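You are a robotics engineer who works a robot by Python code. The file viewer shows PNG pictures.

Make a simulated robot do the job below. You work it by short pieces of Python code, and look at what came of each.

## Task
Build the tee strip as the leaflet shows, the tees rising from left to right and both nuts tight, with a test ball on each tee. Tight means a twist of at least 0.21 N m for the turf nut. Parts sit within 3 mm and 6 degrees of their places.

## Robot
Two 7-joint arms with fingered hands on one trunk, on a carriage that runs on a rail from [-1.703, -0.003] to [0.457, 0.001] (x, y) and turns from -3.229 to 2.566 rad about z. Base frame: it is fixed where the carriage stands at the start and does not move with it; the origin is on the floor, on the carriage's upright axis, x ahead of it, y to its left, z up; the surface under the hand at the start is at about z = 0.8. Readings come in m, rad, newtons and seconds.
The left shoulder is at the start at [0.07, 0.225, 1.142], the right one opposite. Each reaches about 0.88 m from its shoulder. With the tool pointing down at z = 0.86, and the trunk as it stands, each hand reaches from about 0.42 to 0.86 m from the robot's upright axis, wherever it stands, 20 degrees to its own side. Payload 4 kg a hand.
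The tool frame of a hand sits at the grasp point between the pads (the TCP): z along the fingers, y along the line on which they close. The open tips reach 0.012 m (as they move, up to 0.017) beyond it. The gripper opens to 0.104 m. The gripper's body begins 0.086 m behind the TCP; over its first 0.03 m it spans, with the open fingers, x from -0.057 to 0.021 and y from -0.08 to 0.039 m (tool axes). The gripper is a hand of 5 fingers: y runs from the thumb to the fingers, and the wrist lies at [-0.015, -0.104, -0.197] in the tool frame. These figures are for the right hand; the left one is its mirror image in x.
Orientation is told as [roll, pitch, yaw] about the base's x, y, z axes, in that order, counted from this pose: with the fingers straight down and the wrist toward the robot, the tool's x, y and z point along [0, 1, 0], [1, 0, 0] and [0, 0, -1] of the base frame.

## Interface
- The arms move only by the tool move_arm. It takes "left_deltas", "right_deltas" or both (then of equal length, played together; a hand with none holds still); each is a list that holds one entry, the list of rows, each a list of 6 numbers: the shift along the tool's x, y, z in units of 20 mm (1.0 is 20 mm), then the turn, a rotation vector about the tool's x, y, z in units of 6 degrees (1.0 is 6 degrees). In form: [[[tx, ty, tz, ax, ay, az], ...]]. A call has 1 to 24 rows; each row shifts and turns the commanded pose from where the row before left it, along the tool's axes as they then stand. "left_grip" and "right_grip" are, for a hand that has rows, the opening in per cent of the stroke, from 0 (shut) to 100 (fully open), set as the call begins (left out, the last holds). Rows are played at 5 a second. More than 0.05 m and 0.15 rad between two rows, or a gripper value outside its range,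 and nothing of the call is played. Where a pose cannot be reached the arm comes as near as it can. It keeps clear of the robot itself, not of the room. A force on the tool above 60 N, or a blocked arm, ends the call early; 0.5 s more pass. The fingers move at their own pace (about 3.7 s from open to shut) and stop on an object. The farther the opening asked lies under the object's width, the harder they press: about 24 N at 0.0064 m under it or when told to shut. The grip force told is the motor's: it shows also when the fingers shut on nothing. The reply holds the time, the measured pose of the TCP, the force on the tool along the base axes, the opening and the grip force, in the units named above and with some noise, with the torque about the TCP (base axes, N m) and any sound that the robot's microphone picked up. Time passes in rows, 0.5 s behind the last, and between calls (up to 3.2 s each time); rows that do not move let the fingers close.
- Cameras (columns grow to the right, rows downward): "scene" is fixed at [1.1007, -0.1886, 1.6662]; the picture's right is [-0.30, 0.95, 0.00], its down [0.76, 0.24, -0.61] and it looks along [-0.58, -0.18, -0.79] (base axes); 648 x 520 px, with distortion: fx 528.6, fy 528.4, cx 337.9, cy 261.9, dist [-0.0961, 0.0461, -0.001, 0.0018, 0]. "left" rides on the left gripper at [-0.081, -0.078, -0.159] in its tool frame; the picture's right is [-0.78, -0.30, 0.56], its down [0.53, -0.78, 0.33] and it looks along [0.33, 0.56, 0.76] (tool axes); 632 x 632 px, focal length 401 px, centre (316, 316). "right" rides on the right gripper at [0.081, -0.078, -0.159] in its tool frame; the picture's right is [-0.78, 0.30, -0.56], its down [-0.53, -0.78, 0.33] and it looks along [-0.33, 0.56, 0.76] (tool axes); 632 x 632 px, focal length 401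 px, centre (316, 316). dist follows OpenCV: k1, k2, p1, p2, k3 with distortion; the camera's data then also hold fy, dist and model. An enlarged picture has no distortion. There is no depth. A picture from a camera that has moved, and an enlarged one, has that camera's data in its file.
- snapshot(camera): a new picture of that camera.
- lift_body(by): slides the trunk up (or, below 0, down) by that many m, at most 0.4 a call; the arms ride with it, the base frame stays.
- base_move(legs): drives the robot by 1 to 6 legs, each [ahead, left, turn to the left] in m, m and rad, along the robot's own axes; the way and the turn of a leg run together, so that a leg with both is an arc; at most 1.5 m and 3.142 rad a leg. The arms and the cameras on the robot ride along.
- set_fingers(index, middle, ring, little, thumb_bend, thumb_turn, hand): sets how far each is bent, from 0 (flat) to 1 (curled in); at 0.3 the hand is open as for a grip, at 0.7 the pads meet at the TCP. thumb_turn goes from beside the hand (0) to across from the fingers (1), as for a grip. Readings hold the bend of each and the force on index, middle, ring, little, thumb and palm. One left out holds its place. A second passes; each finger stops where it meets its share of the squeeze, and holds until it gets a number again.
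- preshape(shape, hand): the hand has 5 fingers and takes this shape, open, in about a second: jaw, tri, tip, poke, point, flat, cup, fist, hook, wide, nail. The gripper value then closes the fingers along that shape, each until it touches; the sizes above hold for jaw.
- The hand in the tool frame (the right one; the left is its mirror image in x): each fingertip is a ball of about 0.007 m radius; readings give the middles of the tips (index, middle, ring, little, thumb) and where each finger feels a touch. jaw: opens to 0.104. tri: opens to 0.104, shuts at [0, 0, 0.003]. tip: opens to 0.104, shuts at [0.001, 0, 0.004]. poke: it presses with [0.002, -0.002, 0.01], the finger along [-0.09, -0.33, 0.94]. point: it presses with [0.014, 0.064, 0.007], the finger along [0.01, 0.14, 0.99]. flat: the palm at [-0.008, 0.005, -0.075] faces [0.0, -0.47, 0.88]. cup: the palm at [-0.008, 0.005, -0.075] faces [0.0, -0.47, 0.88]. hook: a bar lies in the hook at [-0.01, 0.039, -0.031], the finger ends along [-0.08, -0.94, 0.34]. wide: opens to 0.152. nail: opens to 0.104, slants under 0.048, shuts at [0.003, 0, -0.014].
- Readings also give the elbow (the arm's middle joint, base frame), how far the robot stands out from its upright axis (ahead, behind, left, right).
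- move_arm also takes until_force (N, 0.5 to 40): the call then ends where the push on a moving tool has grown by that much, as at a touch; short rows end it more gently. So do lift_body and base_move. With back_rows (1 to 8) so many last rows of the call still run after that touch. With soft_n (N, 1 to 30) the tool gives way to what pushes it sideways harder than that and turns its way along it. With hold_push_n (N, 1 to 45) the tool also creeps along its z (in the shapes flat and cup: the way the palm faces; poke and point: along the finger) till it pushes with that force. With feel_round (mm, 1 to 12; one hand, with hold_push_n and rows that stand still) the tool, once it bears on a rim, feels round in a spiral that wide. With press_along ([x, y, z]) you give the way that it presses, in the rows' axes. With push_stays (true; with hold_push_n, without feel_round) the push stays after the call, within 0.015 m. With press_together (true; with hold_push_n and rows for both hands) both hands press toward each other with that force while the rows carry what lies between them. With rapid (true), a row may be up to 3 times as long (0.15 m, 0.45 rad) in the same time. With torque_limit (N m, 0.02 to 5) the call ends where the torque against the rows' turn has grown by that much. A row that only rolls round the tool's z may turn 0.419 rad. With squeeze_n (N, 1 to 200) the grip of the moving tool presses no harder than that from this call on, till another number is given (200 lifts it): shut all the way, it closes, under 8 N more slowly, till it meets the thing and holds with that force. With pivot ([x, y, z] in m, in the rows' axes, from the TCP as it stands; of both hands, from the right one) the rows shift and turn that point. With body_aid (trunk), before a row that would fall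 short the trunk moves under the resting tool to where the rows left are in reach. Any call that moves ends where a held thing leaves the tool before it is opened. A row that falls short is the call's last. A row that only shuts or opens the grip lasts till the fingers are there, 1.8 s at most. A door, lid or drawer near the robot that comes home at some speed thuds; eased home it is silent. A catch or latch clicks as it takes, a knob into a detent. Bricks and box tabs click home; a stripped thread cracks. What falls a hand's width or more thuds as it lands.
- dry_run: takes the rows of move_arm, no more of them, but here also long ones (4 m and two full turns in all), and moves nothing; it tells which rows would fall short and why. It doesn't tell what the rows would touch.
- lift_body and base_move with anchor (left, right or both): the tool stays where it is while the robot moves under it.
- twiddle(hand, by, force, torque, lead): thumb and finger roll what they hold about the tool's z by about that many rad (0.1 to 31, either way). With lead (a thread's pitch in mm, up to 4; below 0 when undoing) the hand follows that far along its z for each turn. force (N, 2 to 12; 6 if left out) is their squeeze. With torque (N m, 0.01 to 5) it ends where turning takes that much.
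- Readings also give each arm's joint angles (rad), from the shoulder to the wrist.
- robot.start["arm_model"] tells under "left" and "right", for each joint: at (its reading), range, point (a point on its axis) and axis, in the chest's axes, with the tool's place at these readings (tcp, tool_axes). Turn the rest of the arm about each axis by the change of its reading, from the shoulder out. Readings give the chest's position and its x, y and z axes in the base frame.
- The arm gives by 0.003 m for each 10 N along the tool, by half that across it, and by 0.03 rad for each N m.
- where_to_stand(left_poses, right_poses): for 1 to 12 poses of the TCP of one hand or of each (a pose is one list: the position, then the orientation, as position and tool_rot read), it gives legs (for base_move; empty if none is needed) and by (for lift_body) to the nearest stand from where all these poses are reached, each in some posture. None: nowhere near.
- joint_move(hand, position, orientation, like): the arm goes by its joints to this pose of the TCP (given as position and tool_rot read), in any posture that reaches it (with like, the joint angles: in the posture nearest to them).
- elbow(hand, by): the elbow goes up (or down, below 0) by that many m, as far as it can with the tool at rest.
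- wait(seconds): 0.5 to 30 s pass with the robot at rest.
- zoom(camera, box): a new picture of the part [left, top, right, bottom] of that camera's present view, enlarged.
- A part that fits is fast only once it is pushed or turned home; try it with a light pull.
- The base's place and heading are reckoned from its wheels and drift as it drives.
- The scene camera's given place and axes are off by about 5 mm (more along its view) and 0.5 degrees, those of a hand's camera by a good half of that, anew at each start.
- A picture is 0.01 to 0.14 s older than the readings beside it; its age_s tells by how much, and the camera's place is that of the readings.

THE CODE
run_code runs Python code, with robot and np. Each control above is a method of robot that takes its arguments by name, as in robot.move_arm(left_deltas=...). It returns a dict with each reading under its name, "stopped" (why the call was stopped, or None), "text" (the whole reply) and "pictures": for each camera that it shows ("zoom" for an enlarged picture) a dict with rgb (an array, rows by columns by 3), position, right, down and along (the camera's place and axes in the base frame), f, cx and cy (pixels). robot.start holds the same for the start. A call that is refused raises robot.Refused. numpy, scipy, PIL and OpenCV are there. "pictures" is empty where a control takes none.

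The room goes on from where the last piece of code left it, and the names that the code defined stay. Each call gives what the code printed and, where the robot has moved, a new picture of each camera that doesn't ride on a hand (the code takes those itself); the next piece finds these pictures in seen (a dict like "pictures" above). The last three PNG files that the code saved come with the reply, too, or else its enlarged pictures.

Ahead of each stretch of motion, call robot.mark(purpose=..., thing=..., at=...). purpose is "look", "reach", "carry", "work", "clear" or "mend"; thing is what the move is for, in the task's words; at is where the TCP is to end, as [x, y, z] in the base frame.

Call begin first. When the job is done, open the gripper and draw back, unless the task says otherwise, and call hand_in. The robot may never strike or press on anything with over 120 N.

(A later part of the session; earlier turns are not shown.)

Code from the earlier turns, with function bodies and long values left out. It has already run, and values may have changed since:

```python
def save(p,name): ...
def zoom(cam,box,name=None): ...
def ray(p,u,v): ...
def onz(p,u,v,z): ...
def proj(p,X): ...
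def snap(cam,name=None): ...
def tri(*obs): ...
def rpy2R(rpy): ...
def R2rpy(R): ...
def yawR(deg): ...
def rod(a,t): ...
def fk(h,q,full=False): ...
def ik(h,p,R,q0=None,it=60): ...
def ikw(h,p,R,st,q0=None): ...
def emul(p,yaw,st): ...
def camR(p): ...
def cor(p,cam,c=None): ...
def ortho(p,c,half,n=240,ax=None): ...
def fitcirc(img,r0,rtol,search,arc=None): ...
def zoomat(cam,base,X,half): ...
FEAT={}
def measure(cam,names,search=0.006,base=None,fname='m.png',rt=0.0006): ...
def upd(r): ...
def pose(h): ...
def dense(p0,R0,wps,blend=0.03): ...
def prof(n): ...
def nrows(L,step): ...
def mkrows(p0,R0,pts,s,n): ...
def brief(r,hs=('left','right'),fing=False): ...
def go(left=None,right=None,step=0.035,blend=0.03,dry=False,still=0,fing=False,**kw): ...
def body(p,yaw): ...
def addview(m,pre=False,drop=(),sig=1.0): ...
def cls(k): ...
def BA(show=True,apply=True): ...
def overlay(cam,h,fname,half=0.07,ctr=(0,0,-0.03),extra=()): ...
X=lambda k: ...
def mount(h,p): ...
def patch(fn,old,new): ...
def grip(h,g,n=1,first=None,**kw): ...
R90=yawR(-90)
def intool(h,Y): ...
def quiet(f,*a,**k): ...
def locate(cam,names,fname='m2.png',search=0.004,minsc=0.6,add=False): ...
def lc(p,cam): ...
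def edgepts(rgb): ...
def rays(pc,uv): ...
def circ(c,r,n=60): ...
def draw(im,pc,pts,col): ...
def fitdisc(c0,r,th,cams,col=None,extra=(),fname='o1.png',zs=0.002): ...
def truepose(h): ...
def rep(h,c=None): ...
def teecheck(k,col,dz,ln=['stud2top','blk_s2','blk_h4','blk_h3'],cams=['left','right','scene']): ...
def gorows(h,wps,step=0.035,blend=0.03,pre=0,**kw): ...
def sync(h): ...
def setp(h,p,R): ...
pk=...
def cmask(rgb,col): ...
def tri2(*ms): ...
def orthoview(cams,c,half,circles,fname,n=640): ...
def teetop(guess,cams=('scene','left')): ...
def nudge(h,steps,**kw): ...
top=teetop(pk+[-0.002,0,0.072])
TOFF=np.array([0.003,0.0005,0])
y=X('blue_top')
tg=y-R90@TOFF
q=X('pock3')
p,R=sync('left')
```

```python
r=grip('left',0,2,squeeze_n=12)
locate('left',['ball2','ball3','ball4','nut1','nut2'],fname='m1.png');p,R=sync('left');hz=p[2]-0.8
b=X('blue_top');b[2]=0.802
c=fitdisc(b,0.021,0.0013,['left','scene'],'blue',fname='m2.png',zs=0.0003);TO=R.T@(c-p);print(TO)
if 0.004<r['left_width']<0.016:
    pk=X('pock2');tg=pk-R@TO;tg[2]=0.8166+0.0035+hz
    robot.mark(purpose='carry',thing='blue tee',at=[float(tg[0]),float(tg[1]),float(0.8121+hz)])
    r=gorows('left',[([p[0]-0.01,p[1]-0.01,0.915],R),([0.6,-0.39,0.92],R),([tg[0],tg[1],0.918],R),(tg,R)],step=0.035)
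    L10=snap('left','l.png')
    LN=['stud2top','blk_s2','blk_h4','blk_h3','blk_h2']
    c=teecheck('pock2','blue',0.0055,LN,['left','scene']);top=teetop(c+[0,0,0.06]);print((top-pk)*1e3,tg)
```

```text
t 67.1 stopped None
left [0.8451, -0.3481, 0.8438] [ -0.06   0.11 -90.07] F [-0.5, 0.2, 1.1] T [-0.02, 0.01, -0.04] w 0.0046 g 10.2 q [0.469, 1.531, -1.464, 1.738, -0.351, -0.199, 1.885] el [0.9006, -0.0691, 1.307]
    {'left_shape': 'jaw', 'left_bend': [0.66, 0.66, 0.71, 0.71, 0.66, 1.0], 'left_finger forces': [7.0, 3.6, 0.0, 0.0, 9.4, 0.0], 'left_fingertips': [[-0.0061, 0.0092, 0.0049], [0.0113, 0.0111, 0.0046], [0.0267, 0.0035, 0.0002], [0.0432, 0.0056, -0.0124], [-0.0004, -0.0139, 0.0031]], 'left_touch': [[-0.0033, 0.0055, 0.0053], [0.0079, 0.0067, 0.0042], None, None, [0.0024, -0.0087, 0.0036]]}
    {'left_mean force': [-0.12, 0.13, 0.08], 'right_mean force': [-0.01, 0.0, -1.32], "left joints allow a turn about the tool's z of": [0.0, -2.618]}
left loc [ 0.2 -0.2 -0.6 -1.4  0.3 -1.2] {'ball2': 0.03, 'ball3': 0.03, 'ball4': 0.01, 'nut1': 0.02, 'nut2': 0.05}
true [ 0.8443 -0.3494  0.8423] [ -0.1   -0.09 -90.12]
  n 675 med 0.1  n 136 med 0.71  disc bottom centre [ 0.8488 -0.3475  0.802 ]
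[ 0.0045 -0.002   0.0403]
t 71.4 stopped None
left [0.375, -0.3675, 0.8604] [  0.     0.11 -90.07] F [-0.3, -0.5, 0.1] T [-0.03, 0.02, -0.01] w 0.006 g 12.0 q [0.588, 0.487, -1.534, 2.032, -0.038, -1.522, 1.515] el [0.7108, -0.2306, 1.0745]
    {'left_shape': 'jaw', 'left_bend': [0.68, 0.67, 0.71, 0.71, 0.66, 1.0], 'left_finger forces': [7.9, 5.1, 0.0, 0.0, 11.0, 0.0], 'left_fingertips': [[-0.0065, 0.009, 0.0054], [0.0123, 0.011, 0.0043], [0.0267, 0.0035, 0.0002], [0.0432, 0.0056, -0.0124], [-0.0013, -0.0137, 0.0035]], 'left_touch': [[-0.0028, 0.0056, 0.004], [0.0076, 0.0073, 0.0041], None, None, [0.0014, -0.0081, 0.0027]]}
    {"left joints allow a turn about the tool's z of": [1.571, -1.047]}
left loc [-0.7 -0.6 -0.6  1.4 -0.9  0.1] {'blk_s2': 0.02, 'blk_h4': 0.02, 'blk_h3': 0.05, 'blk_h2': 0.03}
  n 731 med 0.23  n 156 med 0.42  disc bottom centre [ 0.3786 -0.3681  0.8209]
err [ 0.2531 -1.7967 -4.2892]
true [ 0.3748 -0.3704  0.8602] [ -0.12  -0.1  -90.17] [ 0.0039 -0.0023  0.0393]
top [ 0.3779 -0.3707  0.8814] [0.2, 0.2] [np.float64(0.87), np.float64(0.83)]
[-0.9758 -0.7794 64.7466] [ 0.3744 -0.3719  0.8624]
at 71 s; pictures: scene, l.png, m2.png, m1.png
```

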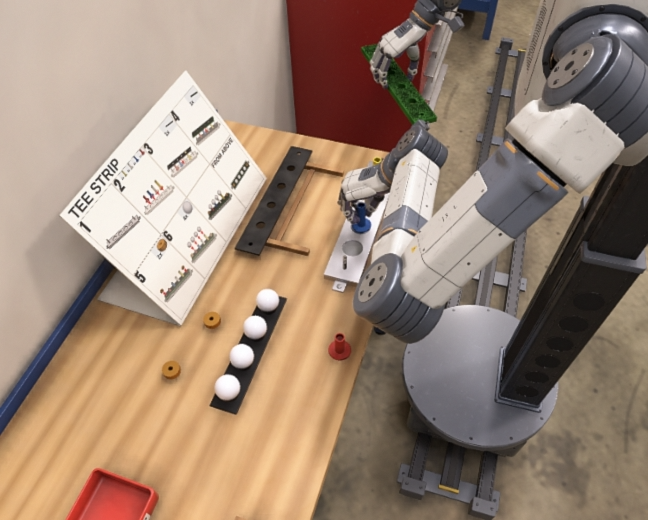

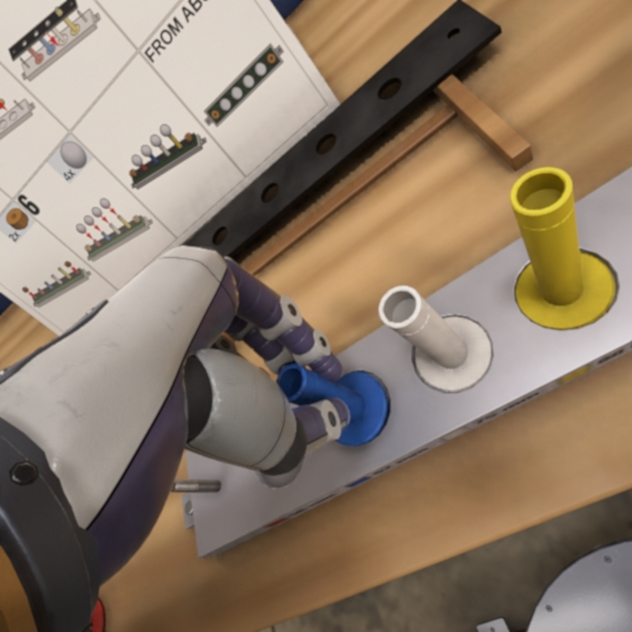

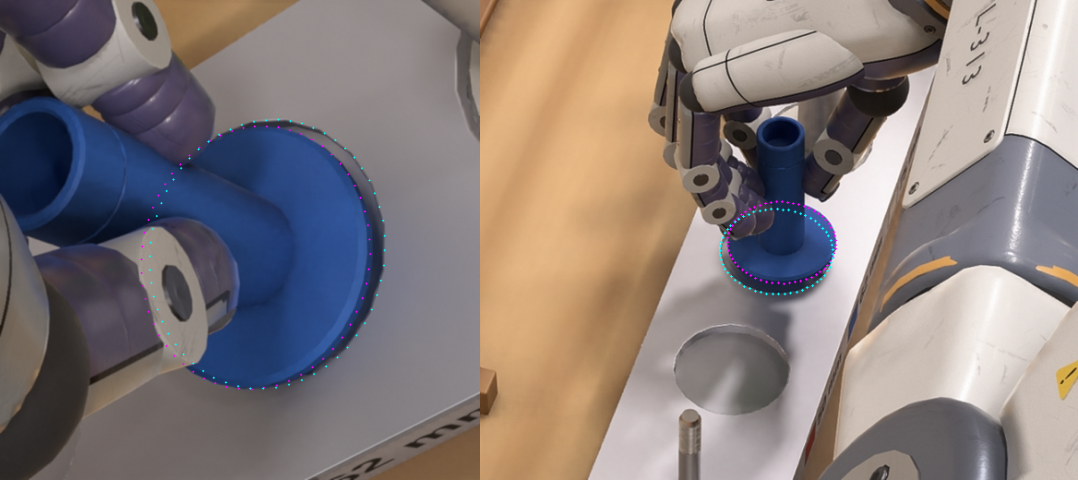

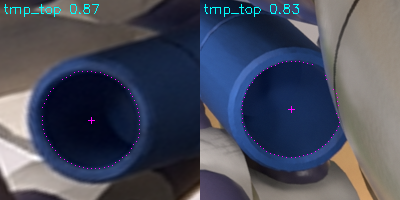

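```python
r=nudge('left',[(0.1,-1.0,-0.3),(0,-0.7,-0.3),(0,0,0)])
c=teecheck('pock2','blue',0.004,LN,['left','scene']);top=teetop(c+[0,0,0.06]);print((top-pk)*1e3)
cc=pk.copy();cc[2]=c[2]+0.0007
orthoview(['left','scene'],cc,0.032,[(cc,0.021,(255,0,255))],'o1.png')
```

```text
t 72.1 stopped None
left [0.375, -0.3711, 0.8598] [  0.     0.11 -90.07] F [-0.2, -0.1, -0.4] T [0.03, -0.02, -0.05] w 0.006 g 12.5 q [0.59, 0.487, -1.532, 2.026, -0.035, -1.518, 1.513] el [0.7108, -0.2306, 1.0745]
    {'left_shape': 'jaw', 'left_bend': [0.68, 0.67, 0.71, 0.71, 0.66, 1.0], 'left_finger forces': [7.8, 5.1, 0.1, 0.0, 11.0, 0.0], 'left_fingertips': [[-0.0065, 0.009, 0.0054], [0.0123, 0.011, 0.0043], [0.0267, 0.0035, 0.0002], [0.0432, 0.0056, -0.0124], [-0.0013, -0.0137, 0.0035]], 'left_touch': [[-0.0034, 0.0053, 0.0041], [0.0079, 0.0073, 0.0048], None, None, [0.0014, -0.0085, 0.0025]]}
    {"left joints allow a turn about the tool's z of": [1.571, -1.047]}
left loc [ 0.4 -0.2  0.1  0.2  0.3  0.6] {'blk_s2': 0.0, 'blk_h4': 0.02, 'blk_h3': 0.01, 'blk_h2': 0.01}
  n 673 med 0.12  n 143 med 0.3  disc bottom centre [ 0.379  -0.3708  0.8209]
err [-0.1074  0.8958 -4.2765]
true [ 0.375  -0.3729  0.86  ] [ -0.1   -0.18 -90.17] [ 0.004  -0.0022  0.0391]
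top [ 0.3781 -0.3732  0.8811] [0.2, 0.2] [np.float64(0.83), np.float64(0.83)]
[-0.7625 -3.2933 64.5212]
px/mm 10.0
at 72 s; pictures: scene, m2.png, m1.png, o1.png
```

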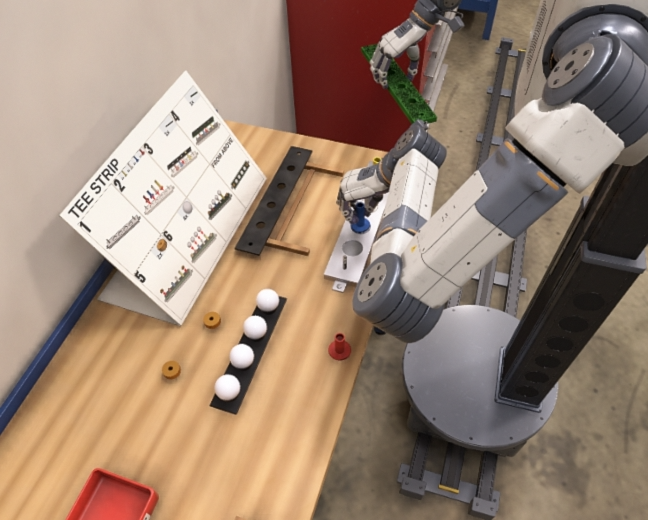

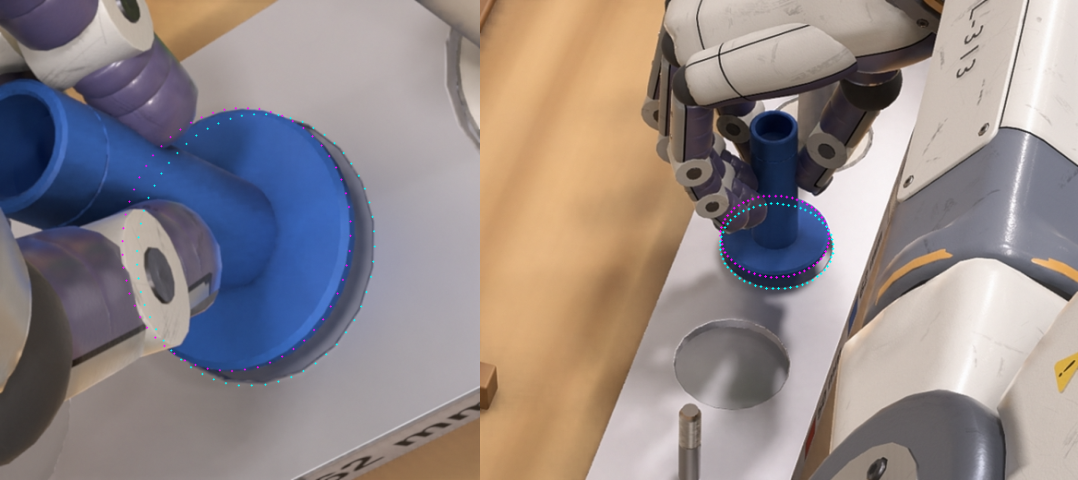

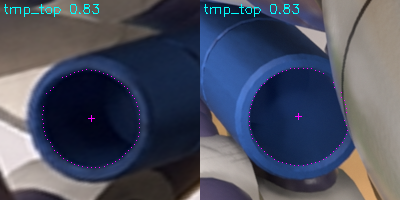

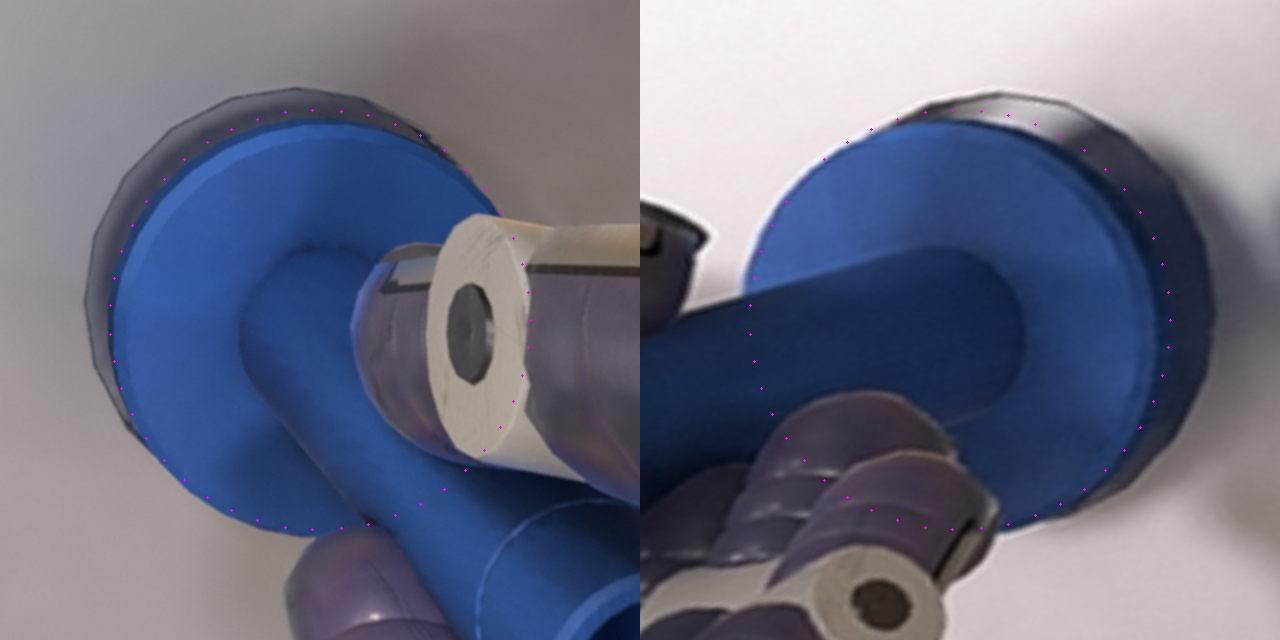

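```python
r=nudge('left',[(-0.2,0.8,-0.5),(0,0,-1.0)]+[(0,0,-1.5)]*4,until_force=3)
locate('left',LN,fname='m1.png');rep('left')
top=teetop(pk+[-0.001,-0.002,0.058]);print((top-pk)*1e3)
orthoview(['left','scene'],pk,0.032,[(pk,0.021,(255,0,255)),(pk,0.009,(255,0,255))],'m2.png')
```

```text
t 73.7 stopped stopped in row 6 (left hand): the force on the tool changed by as much as was asked; the commanded pose now lies on the row's line, as far along as the tool got
left [0.3729, -0.3691, 0.8579] [  0.     0.11 -90.07] F [0.0, -0.2, 0.3] T [0.0, 0.01, -0.01] w 0.0059 g 11.6 q [0.583, 0.483, -1.534, 2.019, -0.044, -1.513, 1.515] el [0.7077, -0.2291, 1.0748]
    {'left_shape': 'jaw', 'left_bend': [0.68, 0.67, 0.71, 0.71, 0.66, 1.0], 'left_finger forces': [7.7, 6.1, 0.1, 0.1, 11.0, 0.1], 'left_fingertips': [[-0.0069, 0.008, 0.0037], [0.011, 0.0111, 0.0041], [0.0267, 0.0035, 0.0002], [0.0432, 0.0056, -0.0124], [-0.0003, -0.0138, 0.0036]], 'left_touch': [[-0.0034, 0.0059, 0.0045], [0.0082, 0.0068, 0.0038], None, None, [0.0009, -0.0086, 0.0038]]}
    {"left joints allow a turn about the tool's z of": [1.571, -1.047], 'stopped in row 6 (left hand)': "the force on the tool changed by as much as was asked; the commanded pose now lies on the row's line, as far along as the tool got"}
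left loc [-0.5 -1.   0.5  1.  -0.6 -0.2] {'blk_s2': 0.01, 'blk_h4': 0.01, 'blk_h3': 0.04, 'blk_h2': 0.05}
true [ 0.3741 -0.3714  0.8572] [ -0.08  -0.06 -90.13] 
top [ 0.3782 -0.3707  0.8779] [0.1, 0.1] [np.float64(0.86), np.float64(0.8)]
[-0.7057 -0.7739 61.2917]
px/mm 10.0
at 74 s; pictures: scene, m1.png, m2.png
```

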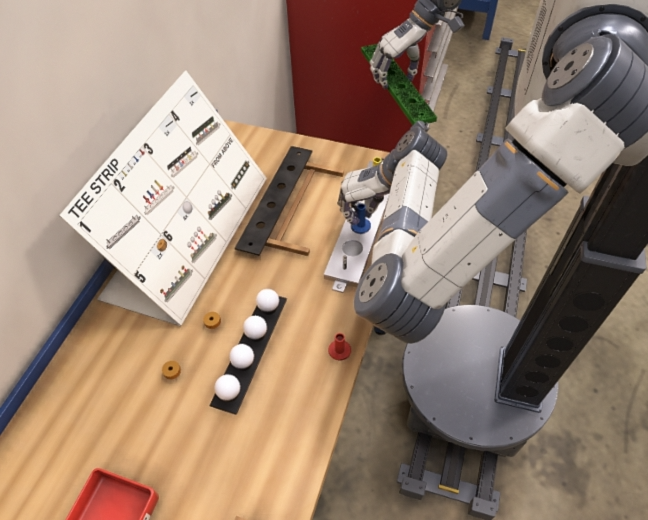

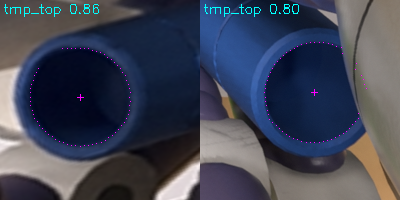

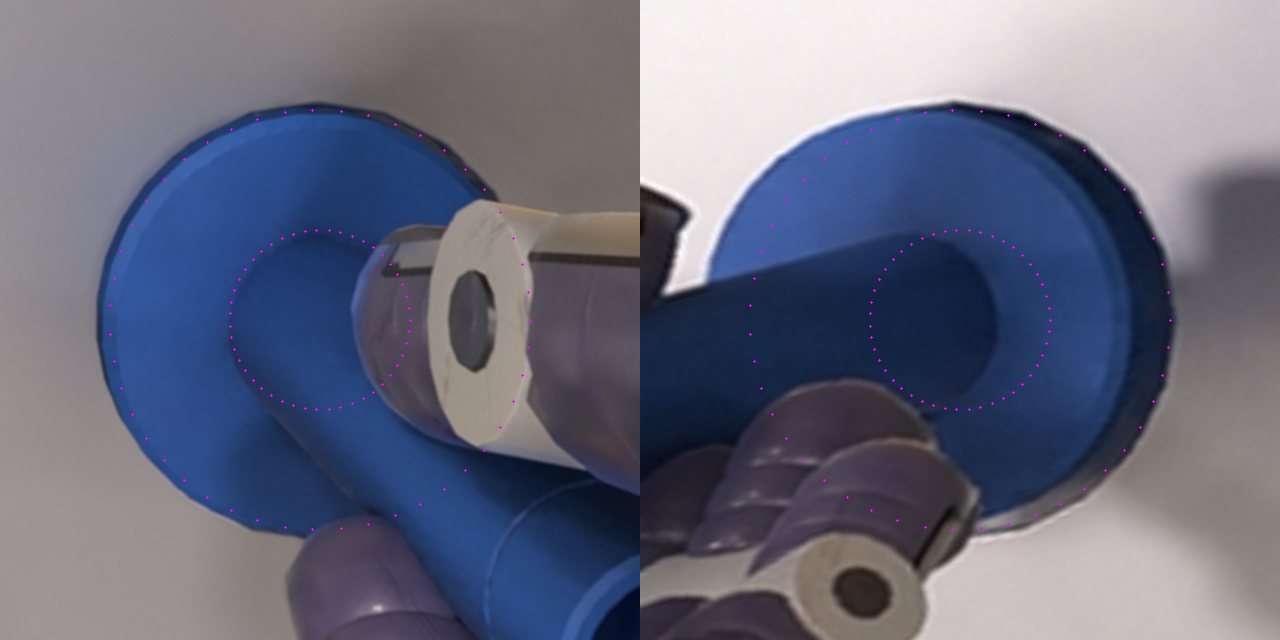

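```python
r=nudge('left',[(0.7,-0.4,0.2),(0.6,-0.3,0.2),(0,0,0)])
c=teecheck('pock2','blue',0.002,LN,['left','scene']);top=teetop(c+[0,0,0.06]);print((top-pk)*1e3)
orthoview(['left','scene'],pk,0.032,[(pk,0.021,(255,0,255)),(pk,0.009,(255,0,255))],'m2.png')
```

```text
t 74.6 stopped None
left [0.3743, -0.3702, 0.8573] [ -0.06   0.11 -90.07] F [-0.6, -0.1, 0.2] T [0.01, 0.01, -0.02] w 0.0058 g 12.0 q [0.581, 0.487, -1.534, 2.021, -0.044, -1.511, 1.515] el [0.7079, -0.2306, 1.0752]
    {'left_shape': 'jaw', 'left_bend': [0.68, 0.67, 0.71, 0.71, 0.66, 1.0], 'left_finger forces': [8.0, 6.0, 0.0, 0.0, 10.9, 0.0], 'left_fingertips': [[-0.0069, 0.008, 0.0037], [0.011, 0.0111, 0.0041], [0.0267, 0.0035, 0.0002], [0.0432, 0.0056, -0.0124], [-0.0005, -0.0131, 0.003]], 'left_touch': [[-0.0027, 0.0068, 0.0043], [0.0084, 0.0073, 0.0034], None, None, [0.0006, -0.009, 0.0034]]}
    {"left joints allow a turn about the tool's z of": [1.571, -1.047]}
left loc [-0.2 -0.1  0.5 -0.  -0.1 -0.1] {'blk_s2': 0.01, 'blk_h4': 0.01, 'blk_h3': 0.05, 'blk_h2': 0.05}
  n 667 med 0.06  n 161 med 0.37  disc bottom centre [ 0.3778 -0.3692  0.8178]
err [ 1.1092 -0.7888 -1.2169]
true [ 0.3748 -0.3711  0.8575] [ -0.08   0.01 -90.09] [ 0.003  -0.002   0.0397]
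top [ 0.379  -0.3705  0.8778] [0.0, 0.0] [np.float64(0.85), np.float64(0.79)]
[ 0.1827 -0.5106 61.2405]
px/mm 10.0
at 75 s; pictures: scene, m1.png, m2.png
```

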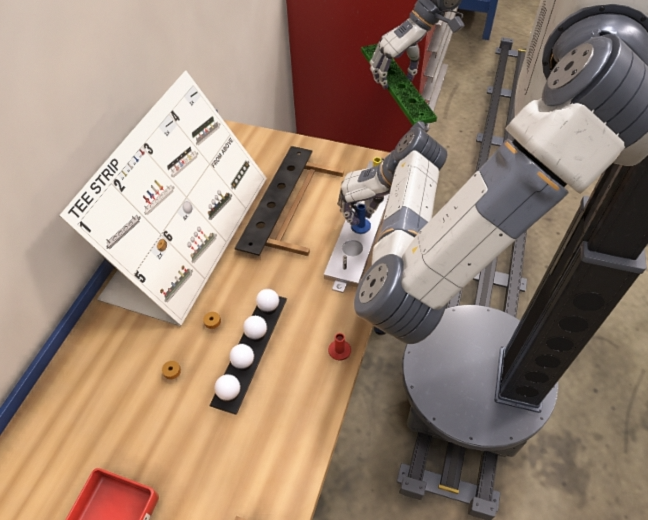

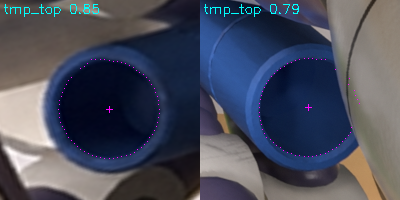

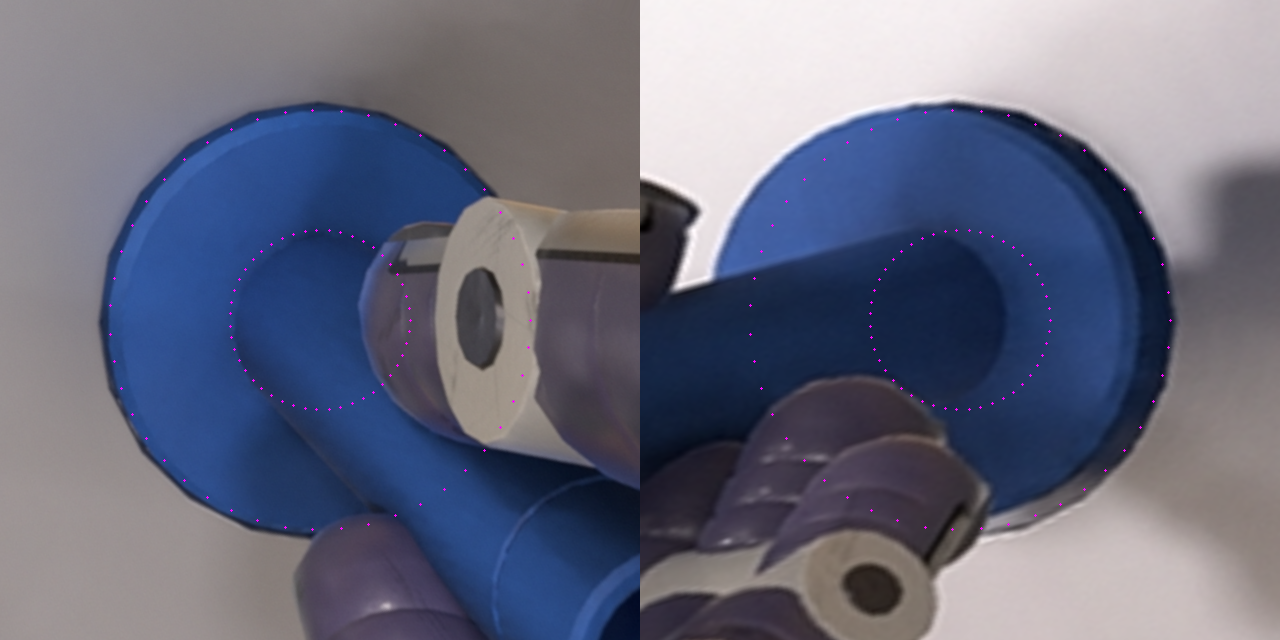

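```python
r=nudge('left',[(0.7,-0.6,0),(0.6,-0.5,0),(0,0,0)])
c=teecheck('pock2','blue',0.001,LN,['left','scene'])
if np.linalg.norm((c-pk)[:2])<0.0007:
    r=nudge('left',[(0,0,-1.1)]*4,until_force=3)
    locate('left',LN,fname='m1.png');rep('left')
top=teetop(pk+[0,-0.001,0.059]);print((top-pk)*1e3)
orthoview(['left','scene'],pk,0.032,[(pk,0.021,(255,0,255)),(pk,0.009,(255,0,255))],'m2.png')
```

```text
t 75.3 stopped None
left [0.3775, -0.3712, 0.8575] [ -0.06   0.11 -90.07] F [0.2, -0.8, 0.4] T [0.01, 0.02, 0.0] w 0.0058 g 11.8 q [0.583, 0.492, -1.531, 2.019, -0.04, -1.506, 1.513] el [0.7136, -0.2278, 1.0733]
    {'left_shape': 'jaw', 'left_bend': [0.68, 0.67, 0.71, 0.71, 0.66, 1.0], 'left_finger forces': [8.0, 5.8, 0.1, 0.1, 10.8, 0.0], 'left_fingertips': [[-0.0069, 0.008, 0.0037], [0.011, 0.0111, 0.0041], [0.0267, 0.0035, 0.0002], [0.0432, 0.0056, -0.0124], [-0.0005, -0.0131, 0.003]], 'left_touch': [[-0.0032, 0.0065, 0.0043], [0.0077, 0.0061, 0.0029], None, None, [0.0008, -0.0093, 0.0029]]}
    {"left joints allow a turn about the tool's z of": [1.571, -1.222]}
left loc [-0.6 -0.3 -0.6  0.8 -0.3 -0.8] {'blk_s2': 0.02, 'blk_h4': 0.0, 'blk_h3': 0.04, 'blk_h2': 0.01}
  n 691 med 0.19  n 207 med 0.17  disc bottom centre [ 0.3792 -0.3702  0.8174]
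err [-0.3646  0.2785 -0.748 ]
true [ 0.3768 -0.3728  0.8567] [ -0.11  -0.08 -90.16] [ 0.0025 -0.0027  0.0394]
t 76.6 stopped None
left [0.3767, -0.3725, 0.8539] [ -0.06   0.11 -90.07] F [-2.4, 0.6, 1.1] T [0.02, 0.02, 0.0] w 0.0058 g 12.0 q [0.579, 0.492, -1.531, 2.011, -0.045, -1.496, 1.515] el [0.7101, -0.2301, 1.075]
    {'left_shape': 'jaw', 'left_bend': [0.67, 0.68, 0.71, 0.71, 0.66, 1.0], 'left_finger forces': [10.5, 6.8, 0.0, 0.0, 11.0, 0.1], 'left_fingertips': [[-0.005, 0.0088, 0.005], [0.0107, 0.01, 0.0039], [0.0267, 0.0035, 0.0002], [0.0432, 0.0056, -0.0124], [-0.0005, -0.0131, 0.003]], 'left_touch': [[-0.0021, 0.006, 0.0051], [0.0075, 0.0069, 0.0044], None, None, [0.0011, -0.0092, 0.003]]}
    {"left joints allow a turn about the tool's z of": [1.571, -1.222]}
left loc [-0.8 -1.1 -1.   2.  -0.6 -1.1] {'blk_h4': 0.04, 'blk_h3': 0.03, 'blk_h2': 0.01}
true [ 0.3768 -0.3733  0.8536] [ -0.2   -0.1  -90.21] 
top [ 0.3805 -0.372   0.8748] [0.0, 0.0] [np.float64(0.86), np.float64(0.79)]
[ 1.6022 -2.0918 58.1542]
px/mm 10.0
at 77 s; pictures: scene, m1.png, m2.png
```

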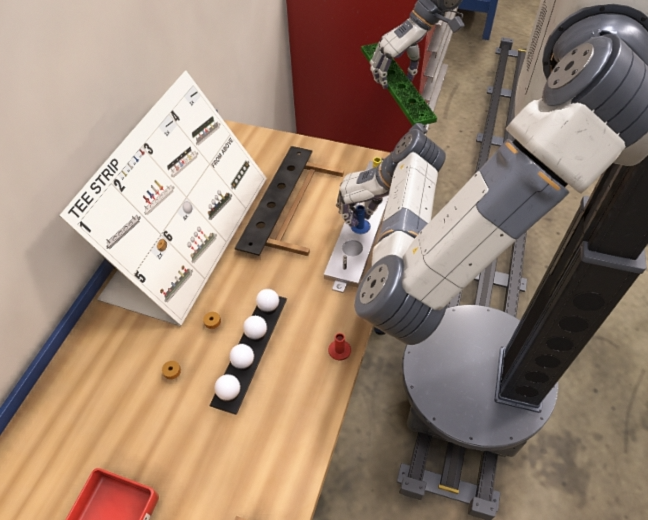

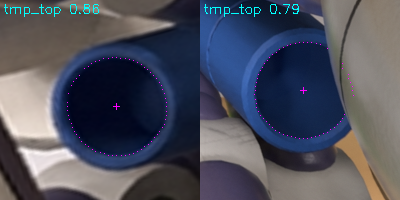

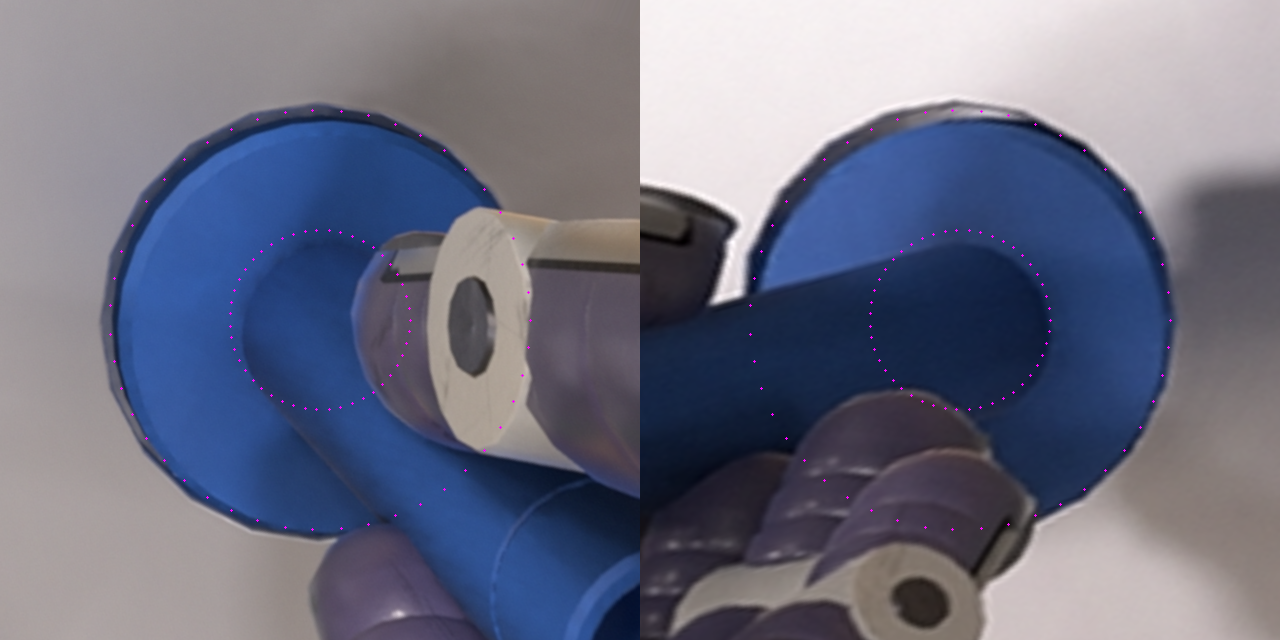

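```python
r=nudge('left',[(-0.7,0.8,0.2),(-0.6,0.7,0.1)])
locate('left',LN,fname='m1.png');p,R=sync('left')
top=teetop(pk+[0,-0.001,0.058]);print((top-pk)*1e3)
robot.mark(purpose='clear',thing='blue tee',at=[float(p[0]),float(p[1]),0.91])
r=grip('left',42,1);setp('left',p,R)
TOFF=np.array([0.003,-0.0008,0])
y=X('red_top');tg=y-R90@TOFF;tg[2]=0.8435
robot.mark(purpose='reach',thing='red tee',at=[float(v) for v in tg])
r=gorows('left',[([p[0],p[1],0.912],R90),([tg[0],tg[1],0.895],R90),(tg,R90)],blend=0.025,step=0.032)
L9=snap('left','l.png')
q=X('pock2');q[2]=0.874;FEAT['B_top']=[q,0.00695,'c']
m=measure('scene',['Y_top','W_top','B_top'],search=0.004,fname='m1.png',rt=0.0002)
locate('left',['red_top','ball1','ball2','nut1','nut2','stud1top','blk_s1'],fname='m2.png',add=True);p,R=sync('left');print(intool('left',X('red_top')))
```

```text
t 77.5 stopped None
left [0.3746, -0.3711, 0.8527] [  0.     0.   -90.07] F [-0.8, 0.9, -0.1] T [-0.01, 0.02, 0.02] w 0.0058 g 12.1 q [0.576, 0.487, -1.532, 2.009, -0.051, -1.501, 1.515] el [0.708, -0.229, 1.0738]
    {'left_shape': 'jaw', 'left_bend': [0.67, 0.68, 0.71, 0.71, 0.66, 1.0], 'left_finger forces': [8.8, 7.4, 0.0, 0.0, 10.4, 0.0], 'left_fingertips': [[-0.0057, 0.0085, 0.0046], [0.0107, 0.01, 0.0039], [0.0267, 0.0035, 0.0002], [0.0432, 0.0056, -0.0124], [-0.0005, -0.0131, 0.003]], 'left_touch': [[-0.0016, 0.0061, 0.0054], [0.0087, 0.0077, 0.0035], None, None, [0.001, -0.0086, 0.0028]]}
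    {"left joints allow a turn about the tool's z of": [1.571, -1.222]}
left loc [-0.4 -0.3 -0.5  0.9 -0.6  0.5] {'blk_s2': 0.02, 'blk_h4': 0.0, 'blk_h3': 0.03, 'blk_h2': 0.02}
true [ 0.3756 -0.3721  0.853 ] [ -0.1   -0.12 -90.11]
top [ 0.3789 -0.3706  0.8741] [0.3, 0.3] [np.float64(0.86), np.float64(0.81)]
[ 0.0042 -0.6995 57.5415]
t 78.9 stopped None
left [0.3743, -0.3709, 0.8527] [  0.     0.11 -90.07] F [-0.4, -0.8, 0.5] T [-0.04, -0.01, 0.0] w 0.043 g 0.0 q [0.576, 0.487, -1.532, 2.009, -0.049, -1.501, 1.515] el [0.708, -0.229, 1.0738]
    {'left_shape': 'jaw', 'left_bend': [0.53, 0.53, 0.54, 0.53, 0.54, 1.0], 'left_finger forces': [0.1, 0.0, 0.1, 0.1, 0.1, 0.0], 'left_fingertips': [[-0.0062, 0.0289, 0.0039], [0.0113, 0.0288, 0.004], [0.0267, 0.0289, 0.0003], [0.0427, 0.0311, -0.0117], [0.0005, -0.03, 0.0021]]}
    {'left_mean force': [-0.06, -0.08, -0.13], 'right_mean force': [-0.15, -0.13, -1.08], "left joints allow a turn about the tool's z of": [1.571, -1.222]}
t 82.4 stopped None
left [0.6638, -0.3267, 0.8449] [  0.     0.11 -90.07] F [0.5, 0.0, 0.6] T [0.02, -0.01, 0.01] w 0.0431 g 0.0 q [0.473, 1.346, -1.529, 2.14, -0.187, -0.784, 1.667] el [0.8915, -0.0942, 1.2468]
    {'left_shape': 'jaw', 'left_bend': [0.53, 0.53, 0.53, 0.53, 0.54, 1.0], 'left_finger forces': [0.1, 0.1, 0.1, 0.1, 0.0, 0.0], 'left_fingertips': [[-0.0062, 0.0289, 0.0039], [0.0113, 0.0288, 0.004], [0.0267, 0.0289, 0.0003], [0.0427, 0.0311, -0.0117], [0.0005, -0.03, 0.0021]]}
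    {"left joints allow a turn about the tool's z of": [0.698, -2.094]}
Y_top      [ 0.2557 -0.3703  0.9   ] d [1. 0. 0.] r 6.82 sc 0.87
W_top      [ 0.3163 -0.3701  0.887 ] d [-0.4  0.3  0. ] r 6.87 sc 0.88
B_top      [ 0.3798 -0.3696  0.874 ] d [0.9 0.3 0. ] r 6.86 sc 0.90
left loc [ 0.2  0.  -0.7  0.1 -0.1  0.3] {'red_top': 0.01, 'ball1': 0.02, 'ball2': 0.03, 'nut1': 0.03, 'nut2': 0.01, 'stud1top': 0.02}
true [ 0.6634 -0.3279  0.8438] [ -0.1   -0.09 -90.09]
[ 0.0038 -0.0011 -0.0059]
at 82 s; pictures: scene, l.png, m1.png, m2.png
```

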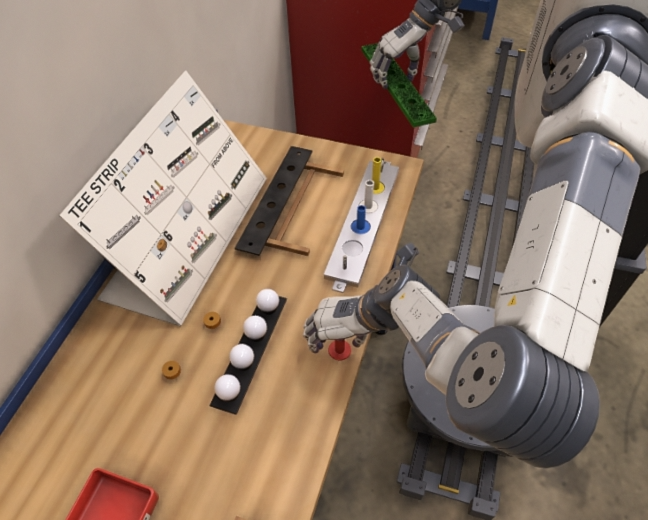

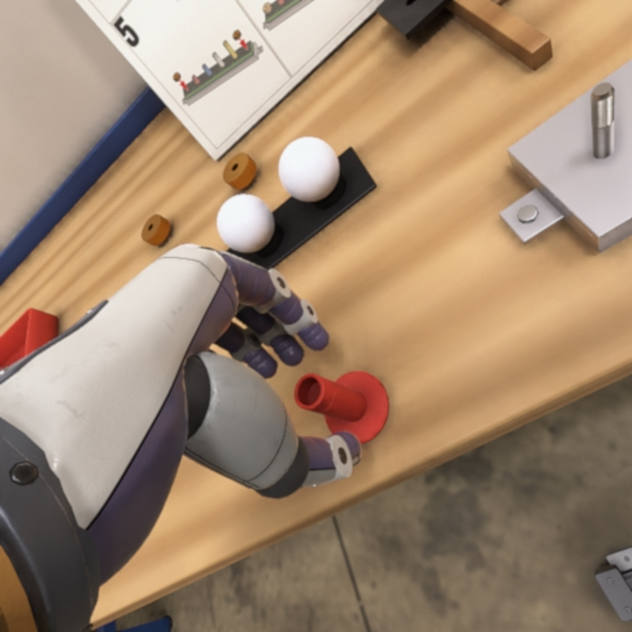

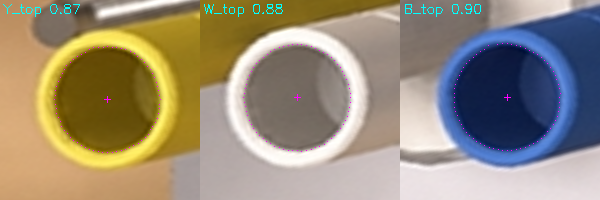

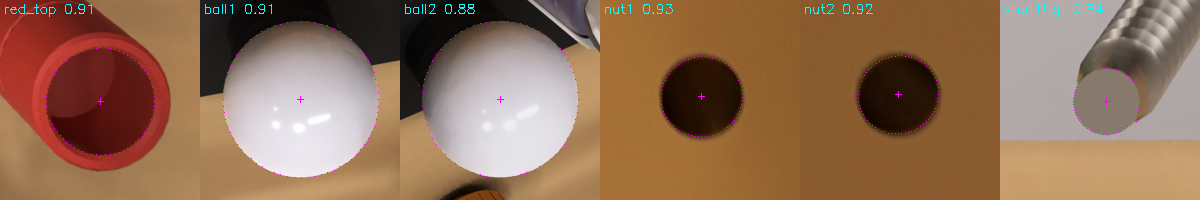

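```python
def gorows(h,wps,step=0.035,blend=0.03,pre=0,post=0,**kw):
    d=dense(*pose(h),wps,blend);rows=[[0.]*6]*pre+mkrows(*pose(h),*d,min(24-pre-post,nrows(d[1][-1],step)))+[[0.]*6]*post
    dr=robot.dry_run(**{h+'_deltas':[rows]})
    if 'every row is in reach' not in dr['text']: print(dr['text']);raise RuntimeError('short')
    r=upd(robot.move_arm(**{h+'_deltas':[rows]},**kw));brief(r,[h],True);return r
r=grip('left',0,2,squeeze_n=12)
locate('left',['ball1','ball2','stud1top','nut1','nut2'],fname='m1.png');p,R=sync('left');hz=p[2]-0.8
b=X('red_top');b[2]=0.8016
c=fitdisc(b,0.021,0.0013,['left','scene'],'red',fname='m2.png',zs=0.0003);TO=R.T@(c-p);print(TO)
if 0.003<r['left_width']<0.016:
    pk=X('pock1');tg=pk-R@TO;tg[2]=0.8166+0.004+hz
    robot.mark(purpose='carry',thing='red tee',at=[float(tg[0]),float(tg[1]),float(0.8121+hz)])
    r=gorows('left',[([p[0]-0.005,p[1]-0.005,0.918],R),([tg[0],tg[1],0.921],R),(tg,R)],step=0.028,post=1,blend=0.02)
    L10=snap('left','l.png')
    LN=['blk_h4','blk_h3','blk_h2','blk_h1']
    c=teecheck('pock1','red',0.005,LN,['left','scene']);top=teetop(c+[0,0,0.0485]);print((top-pk)*1e3,tg)
```

```text
t 84.6 stopped None
left [0.6637, -0.3264, 0.8451] [  0.     0.11 -90.07] F [0.4, 0.2, 0.5] T [0.0, -0.03, -0.02] w 0.0084 g 8.6 q [0.471, 1.346, -1.527, 2.142, -0.187, -0.784, 1.667] el [0.8915, -0.0942, 1.2468]
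    {'left_shape': 'jaw', 'left_bend': [0.67, 0.64, 0.7, 0.7, 0.67, 1.0], 'left_finger forces': [3.2, 4.4, 0.0, 0.1, 7.8, 0.0], 'left_fingertips': [[-0.0062, 0.0115, 0.004], [0.011, 0.0132, 0.0048], [0.0267, 0.0058, -0.0001], [0.0429, 0.0085, -0.0116], [-0.0011, -0.0118, 0.0027]], 'left_touch': [[-0.0029, 0.0075, 0.0034], [0.0097, 0.0086, 0.0037], None, None, [0.0011, -0.0065, 0.0036]]}
    {'left_mean force': [0.04, -0.04, 0.17], 'right_mean force': [-0.07, 0.03, -1.24], "left joints allow a turn about the tool's z of": [0.698, -2.094]}
left loc [ 0.2  0.1 -0.7 -0.1  0.1  0.5] {'ball1': 0.02, 'ball2': 0.02, 'stud1top': 0.02, 'nut1': 0.03, 'nut2': 0.01}
true [ 0.6633 -0.3275  0.844 ] [ -0.07  -0.09 -90.08]
  n 776 med 0.1  n 230 med 0.18  disc bottom centre [ 0.6676 -0.3276  0.8026]
[ 0.0044 -0.      0.0415]
t 88.1 stopped None
left [0.4354, -0.3698, 0.8627] [ -0.06   0.   -90.07] F [-0.1, -0.5, -0.5] T [0.01, 0.0, 0.0] w 0.0076 g 8.6 q [0.581, 0.681, -1.518, 2.124, -0.03, -1.422, 1.51] el [0.7657, -0.2112, 1.1003]
    {'left_shape': 'jaw', 'left_bend': [0.68, 0.65, 0.7, 0.7, 0.67, 1.0], 'left_finger forces': [3.1, 4.7, 0.1, 0.0, 7.4, 0.0], 'left_fingertips': [[-0.0065, 0.0097, 0.0037], [0.011, 0.0132, 0.0048], [0.0267, 0.0058, -0.0001], [0.0429, 0.0085, -0.0116], [-0.0011, -0.0118, 0.0027]], 'left_touch': [[-0.002, 0.007, 0.0042], [0.0089, 0.0089, 0.0047], None, None, [0.0007, -0.0072, 0.0041]]}
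    {"left joints allow a turn about the tool's z of": [1.396, -0.873]}
left loc [ 0.4 -0.6 -0.5  0.9  0.5 -0.1] {'blk_h4': 0.01, 'blk_h3': 0.01, 'blk_h2': 0.04, 'blk_h1': 0.03}
  n 704 med 0.14  n 126 med 0.18  disc bottom centre [ 0.4398 -0.3712  0.8215]
err [ 0.9488  1.4013 -4.8783]
true [ 0.4368 -0.3704  0.8632] [ -0.17  -0.14 -90.25] [0.0032 0.0007 0.0417]
top [ 0.4417 -0.37    0.8696] [0.3, 0.3] [np.float64(0.84), np.float64(0.83)]
[ 0.8677 -0.2317 53.0235] [ 0.4364 -0.3698  0.8646]
at 88 s; pictures: scene, l.png, m2.png, m1.png
```

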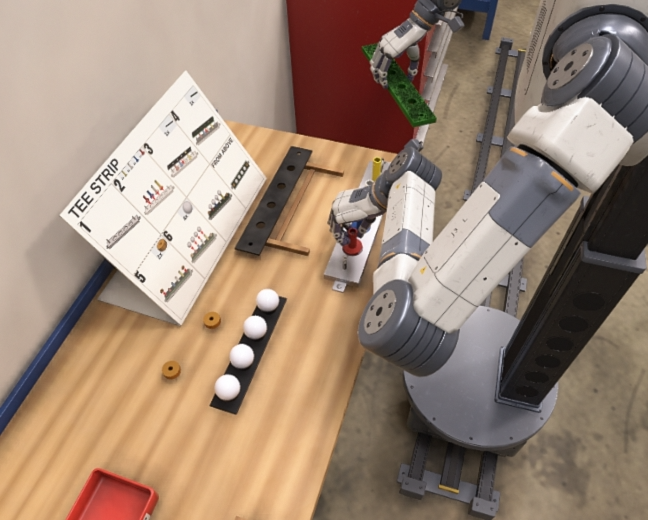

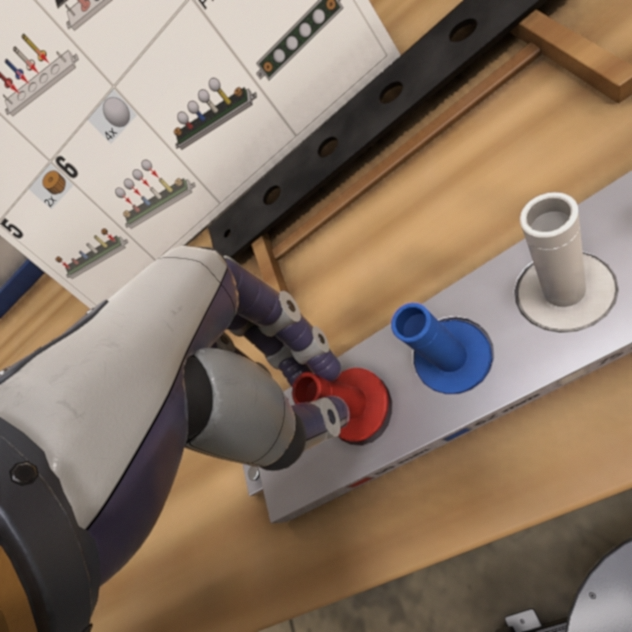

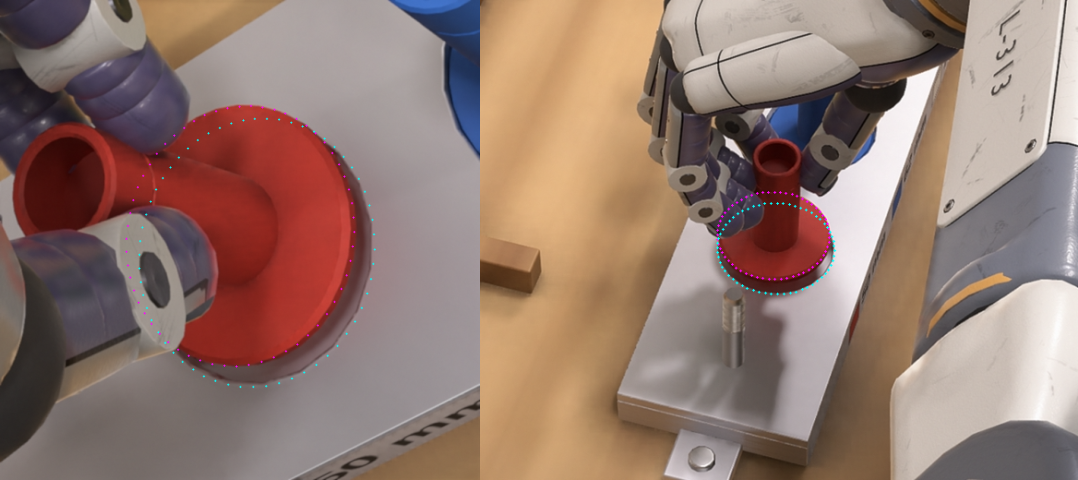

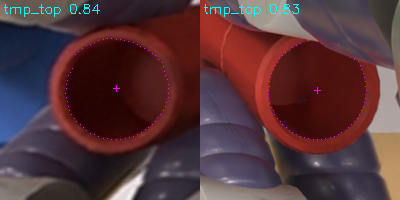

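```python
a=quiet(measure,'left',['B_top','W_top']+LN,search=0.004,fname='m1.png',rt=0.0002);addview(a);addview(m);quiet(BA);print(X('B_top'),X('W_top'),X('pock1'),X('pock2'),X('pock3'));pk=X('pock1')
LN=LN+['B_top','W_top']
c=teecheck('pock1','red',0.005,LN,['left','scene']);e=(pk-c)*1e3
r=nudge('left',[(0.6*e[0],0.5*e[1],-0.8),(0.4*e[0],0.3*e[1],-1.2),(0,0,0)])
c=teecheck('pock1','red',0.003,LN,['left','scene']);e=(pk-c)*1e3
if np.linalg.norm(e[:2])<0.65:
    r=nudge('left',[(0.7*e[0],0.7*e[1],-1.1)]+[(0,0,-1.3)]*4,until_force=3)
    locate('left',LN,fname='m1.png');rep('left')
top=teetop(pk+[0,0,0.048]);print((top-pk)*1e3)
orthoview(['left','scene'],pk,0.032,[(pk,0.021,(255,0,255)),(pk,0.009,(255,0,255))],'m2.png')
```

```text
[ 0.3798 -0.3698  0.8743] [ 0.3165 -0.3701  0.8873] [ 0.4404 -0.37    0.8165] [ 0.3786 -0.3702  0.8166] [ 0.3165 -0.3705  0.8166]
left loc [ 0.4 -0.6 -0.3  0.2  0.4 -0.3] {'blk_h4': 0.01, 'blk_h3': 0.02, 'blk_h2': 0.03, 'blk_h1': 0.0, 'B_top': 0.01, 'W_top': 0.02}
  n 720 med 0.14  n 126 med 0.17  disc bottom centre [ 0.4397 -0.3714  0.8216]
err [ 0.7408  1.4149 -5.1004]
true [ 0.4369 -0.3704  0.863 ] [ -0.15  -0.11 -90.22] [0.0029 0.0009 0.0414]
t 89.0 stopped None
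left [0.4388, -0.3672, 0.8629] [  0.     0.11 -90.07] F [-0.4, -0.4, 0.1] T [0.01, 0.0, 0.03] w 0.0074 g 8.5 q [0.578, 0.686, -1.52, 2.126, -0.035, -1.417, 1.511] el [0.7652, -0.2092, 1.1026]
    {'left_shape': 'jaw', 'left_bend': [0.68, 0.65, 0.7, 0.7, 0.67, 1.0], 'left_finger forces': [2.8, 4.8, 0.0, 0.0, 7.3, 0.0], 'left_fingertips': [[-0.0065, 0.0097, 0.0037], [0.011, 0.0132, 0.0048], [0.0267, 0.0058, -0.0001], [0.0429, 0.0085, -0.0116], [-0.0011, -0.0118, 0.0027]], 'left_touch': [[-0.0019, 0.0069, 0.0042], [0.0093, 0.0099, 0.0039], None, None, [0.0012, -0.0069, 0.0044]]}
    {"left joints allow a turn about the tool's z of": [1.396, -0.873]}
left loc [0.3 0.9 0.1 2.8 1.  1. ] {'blk_h4': 0.01, 'blk_h3': 0.02, 'blk_h2': 0.03, 'blk_h1': 0.03, 'B_top': 0.03, 'W_top': 0.03}
  n 706 med 0.29  n 186 med 0.48  disc bottom centre [ 0.4418 -0.3702  0.8198]
err [-1.3163  0.1953 -3.2362]
true [ 0.4388 -0.369   0.8614] [ -0.13  -0.04 -90.19] [0.0031 0.0012 0.0417]
top [ 0.4432 -0.369   0.8679] [0.1, 0.1] [np.float64(0.84), np.float64(0.52)]
[ 2.7998  0.9789 51.3952]
px/mm 10.0
at 89 s; pictures: scene, m1.png, m2.png
```

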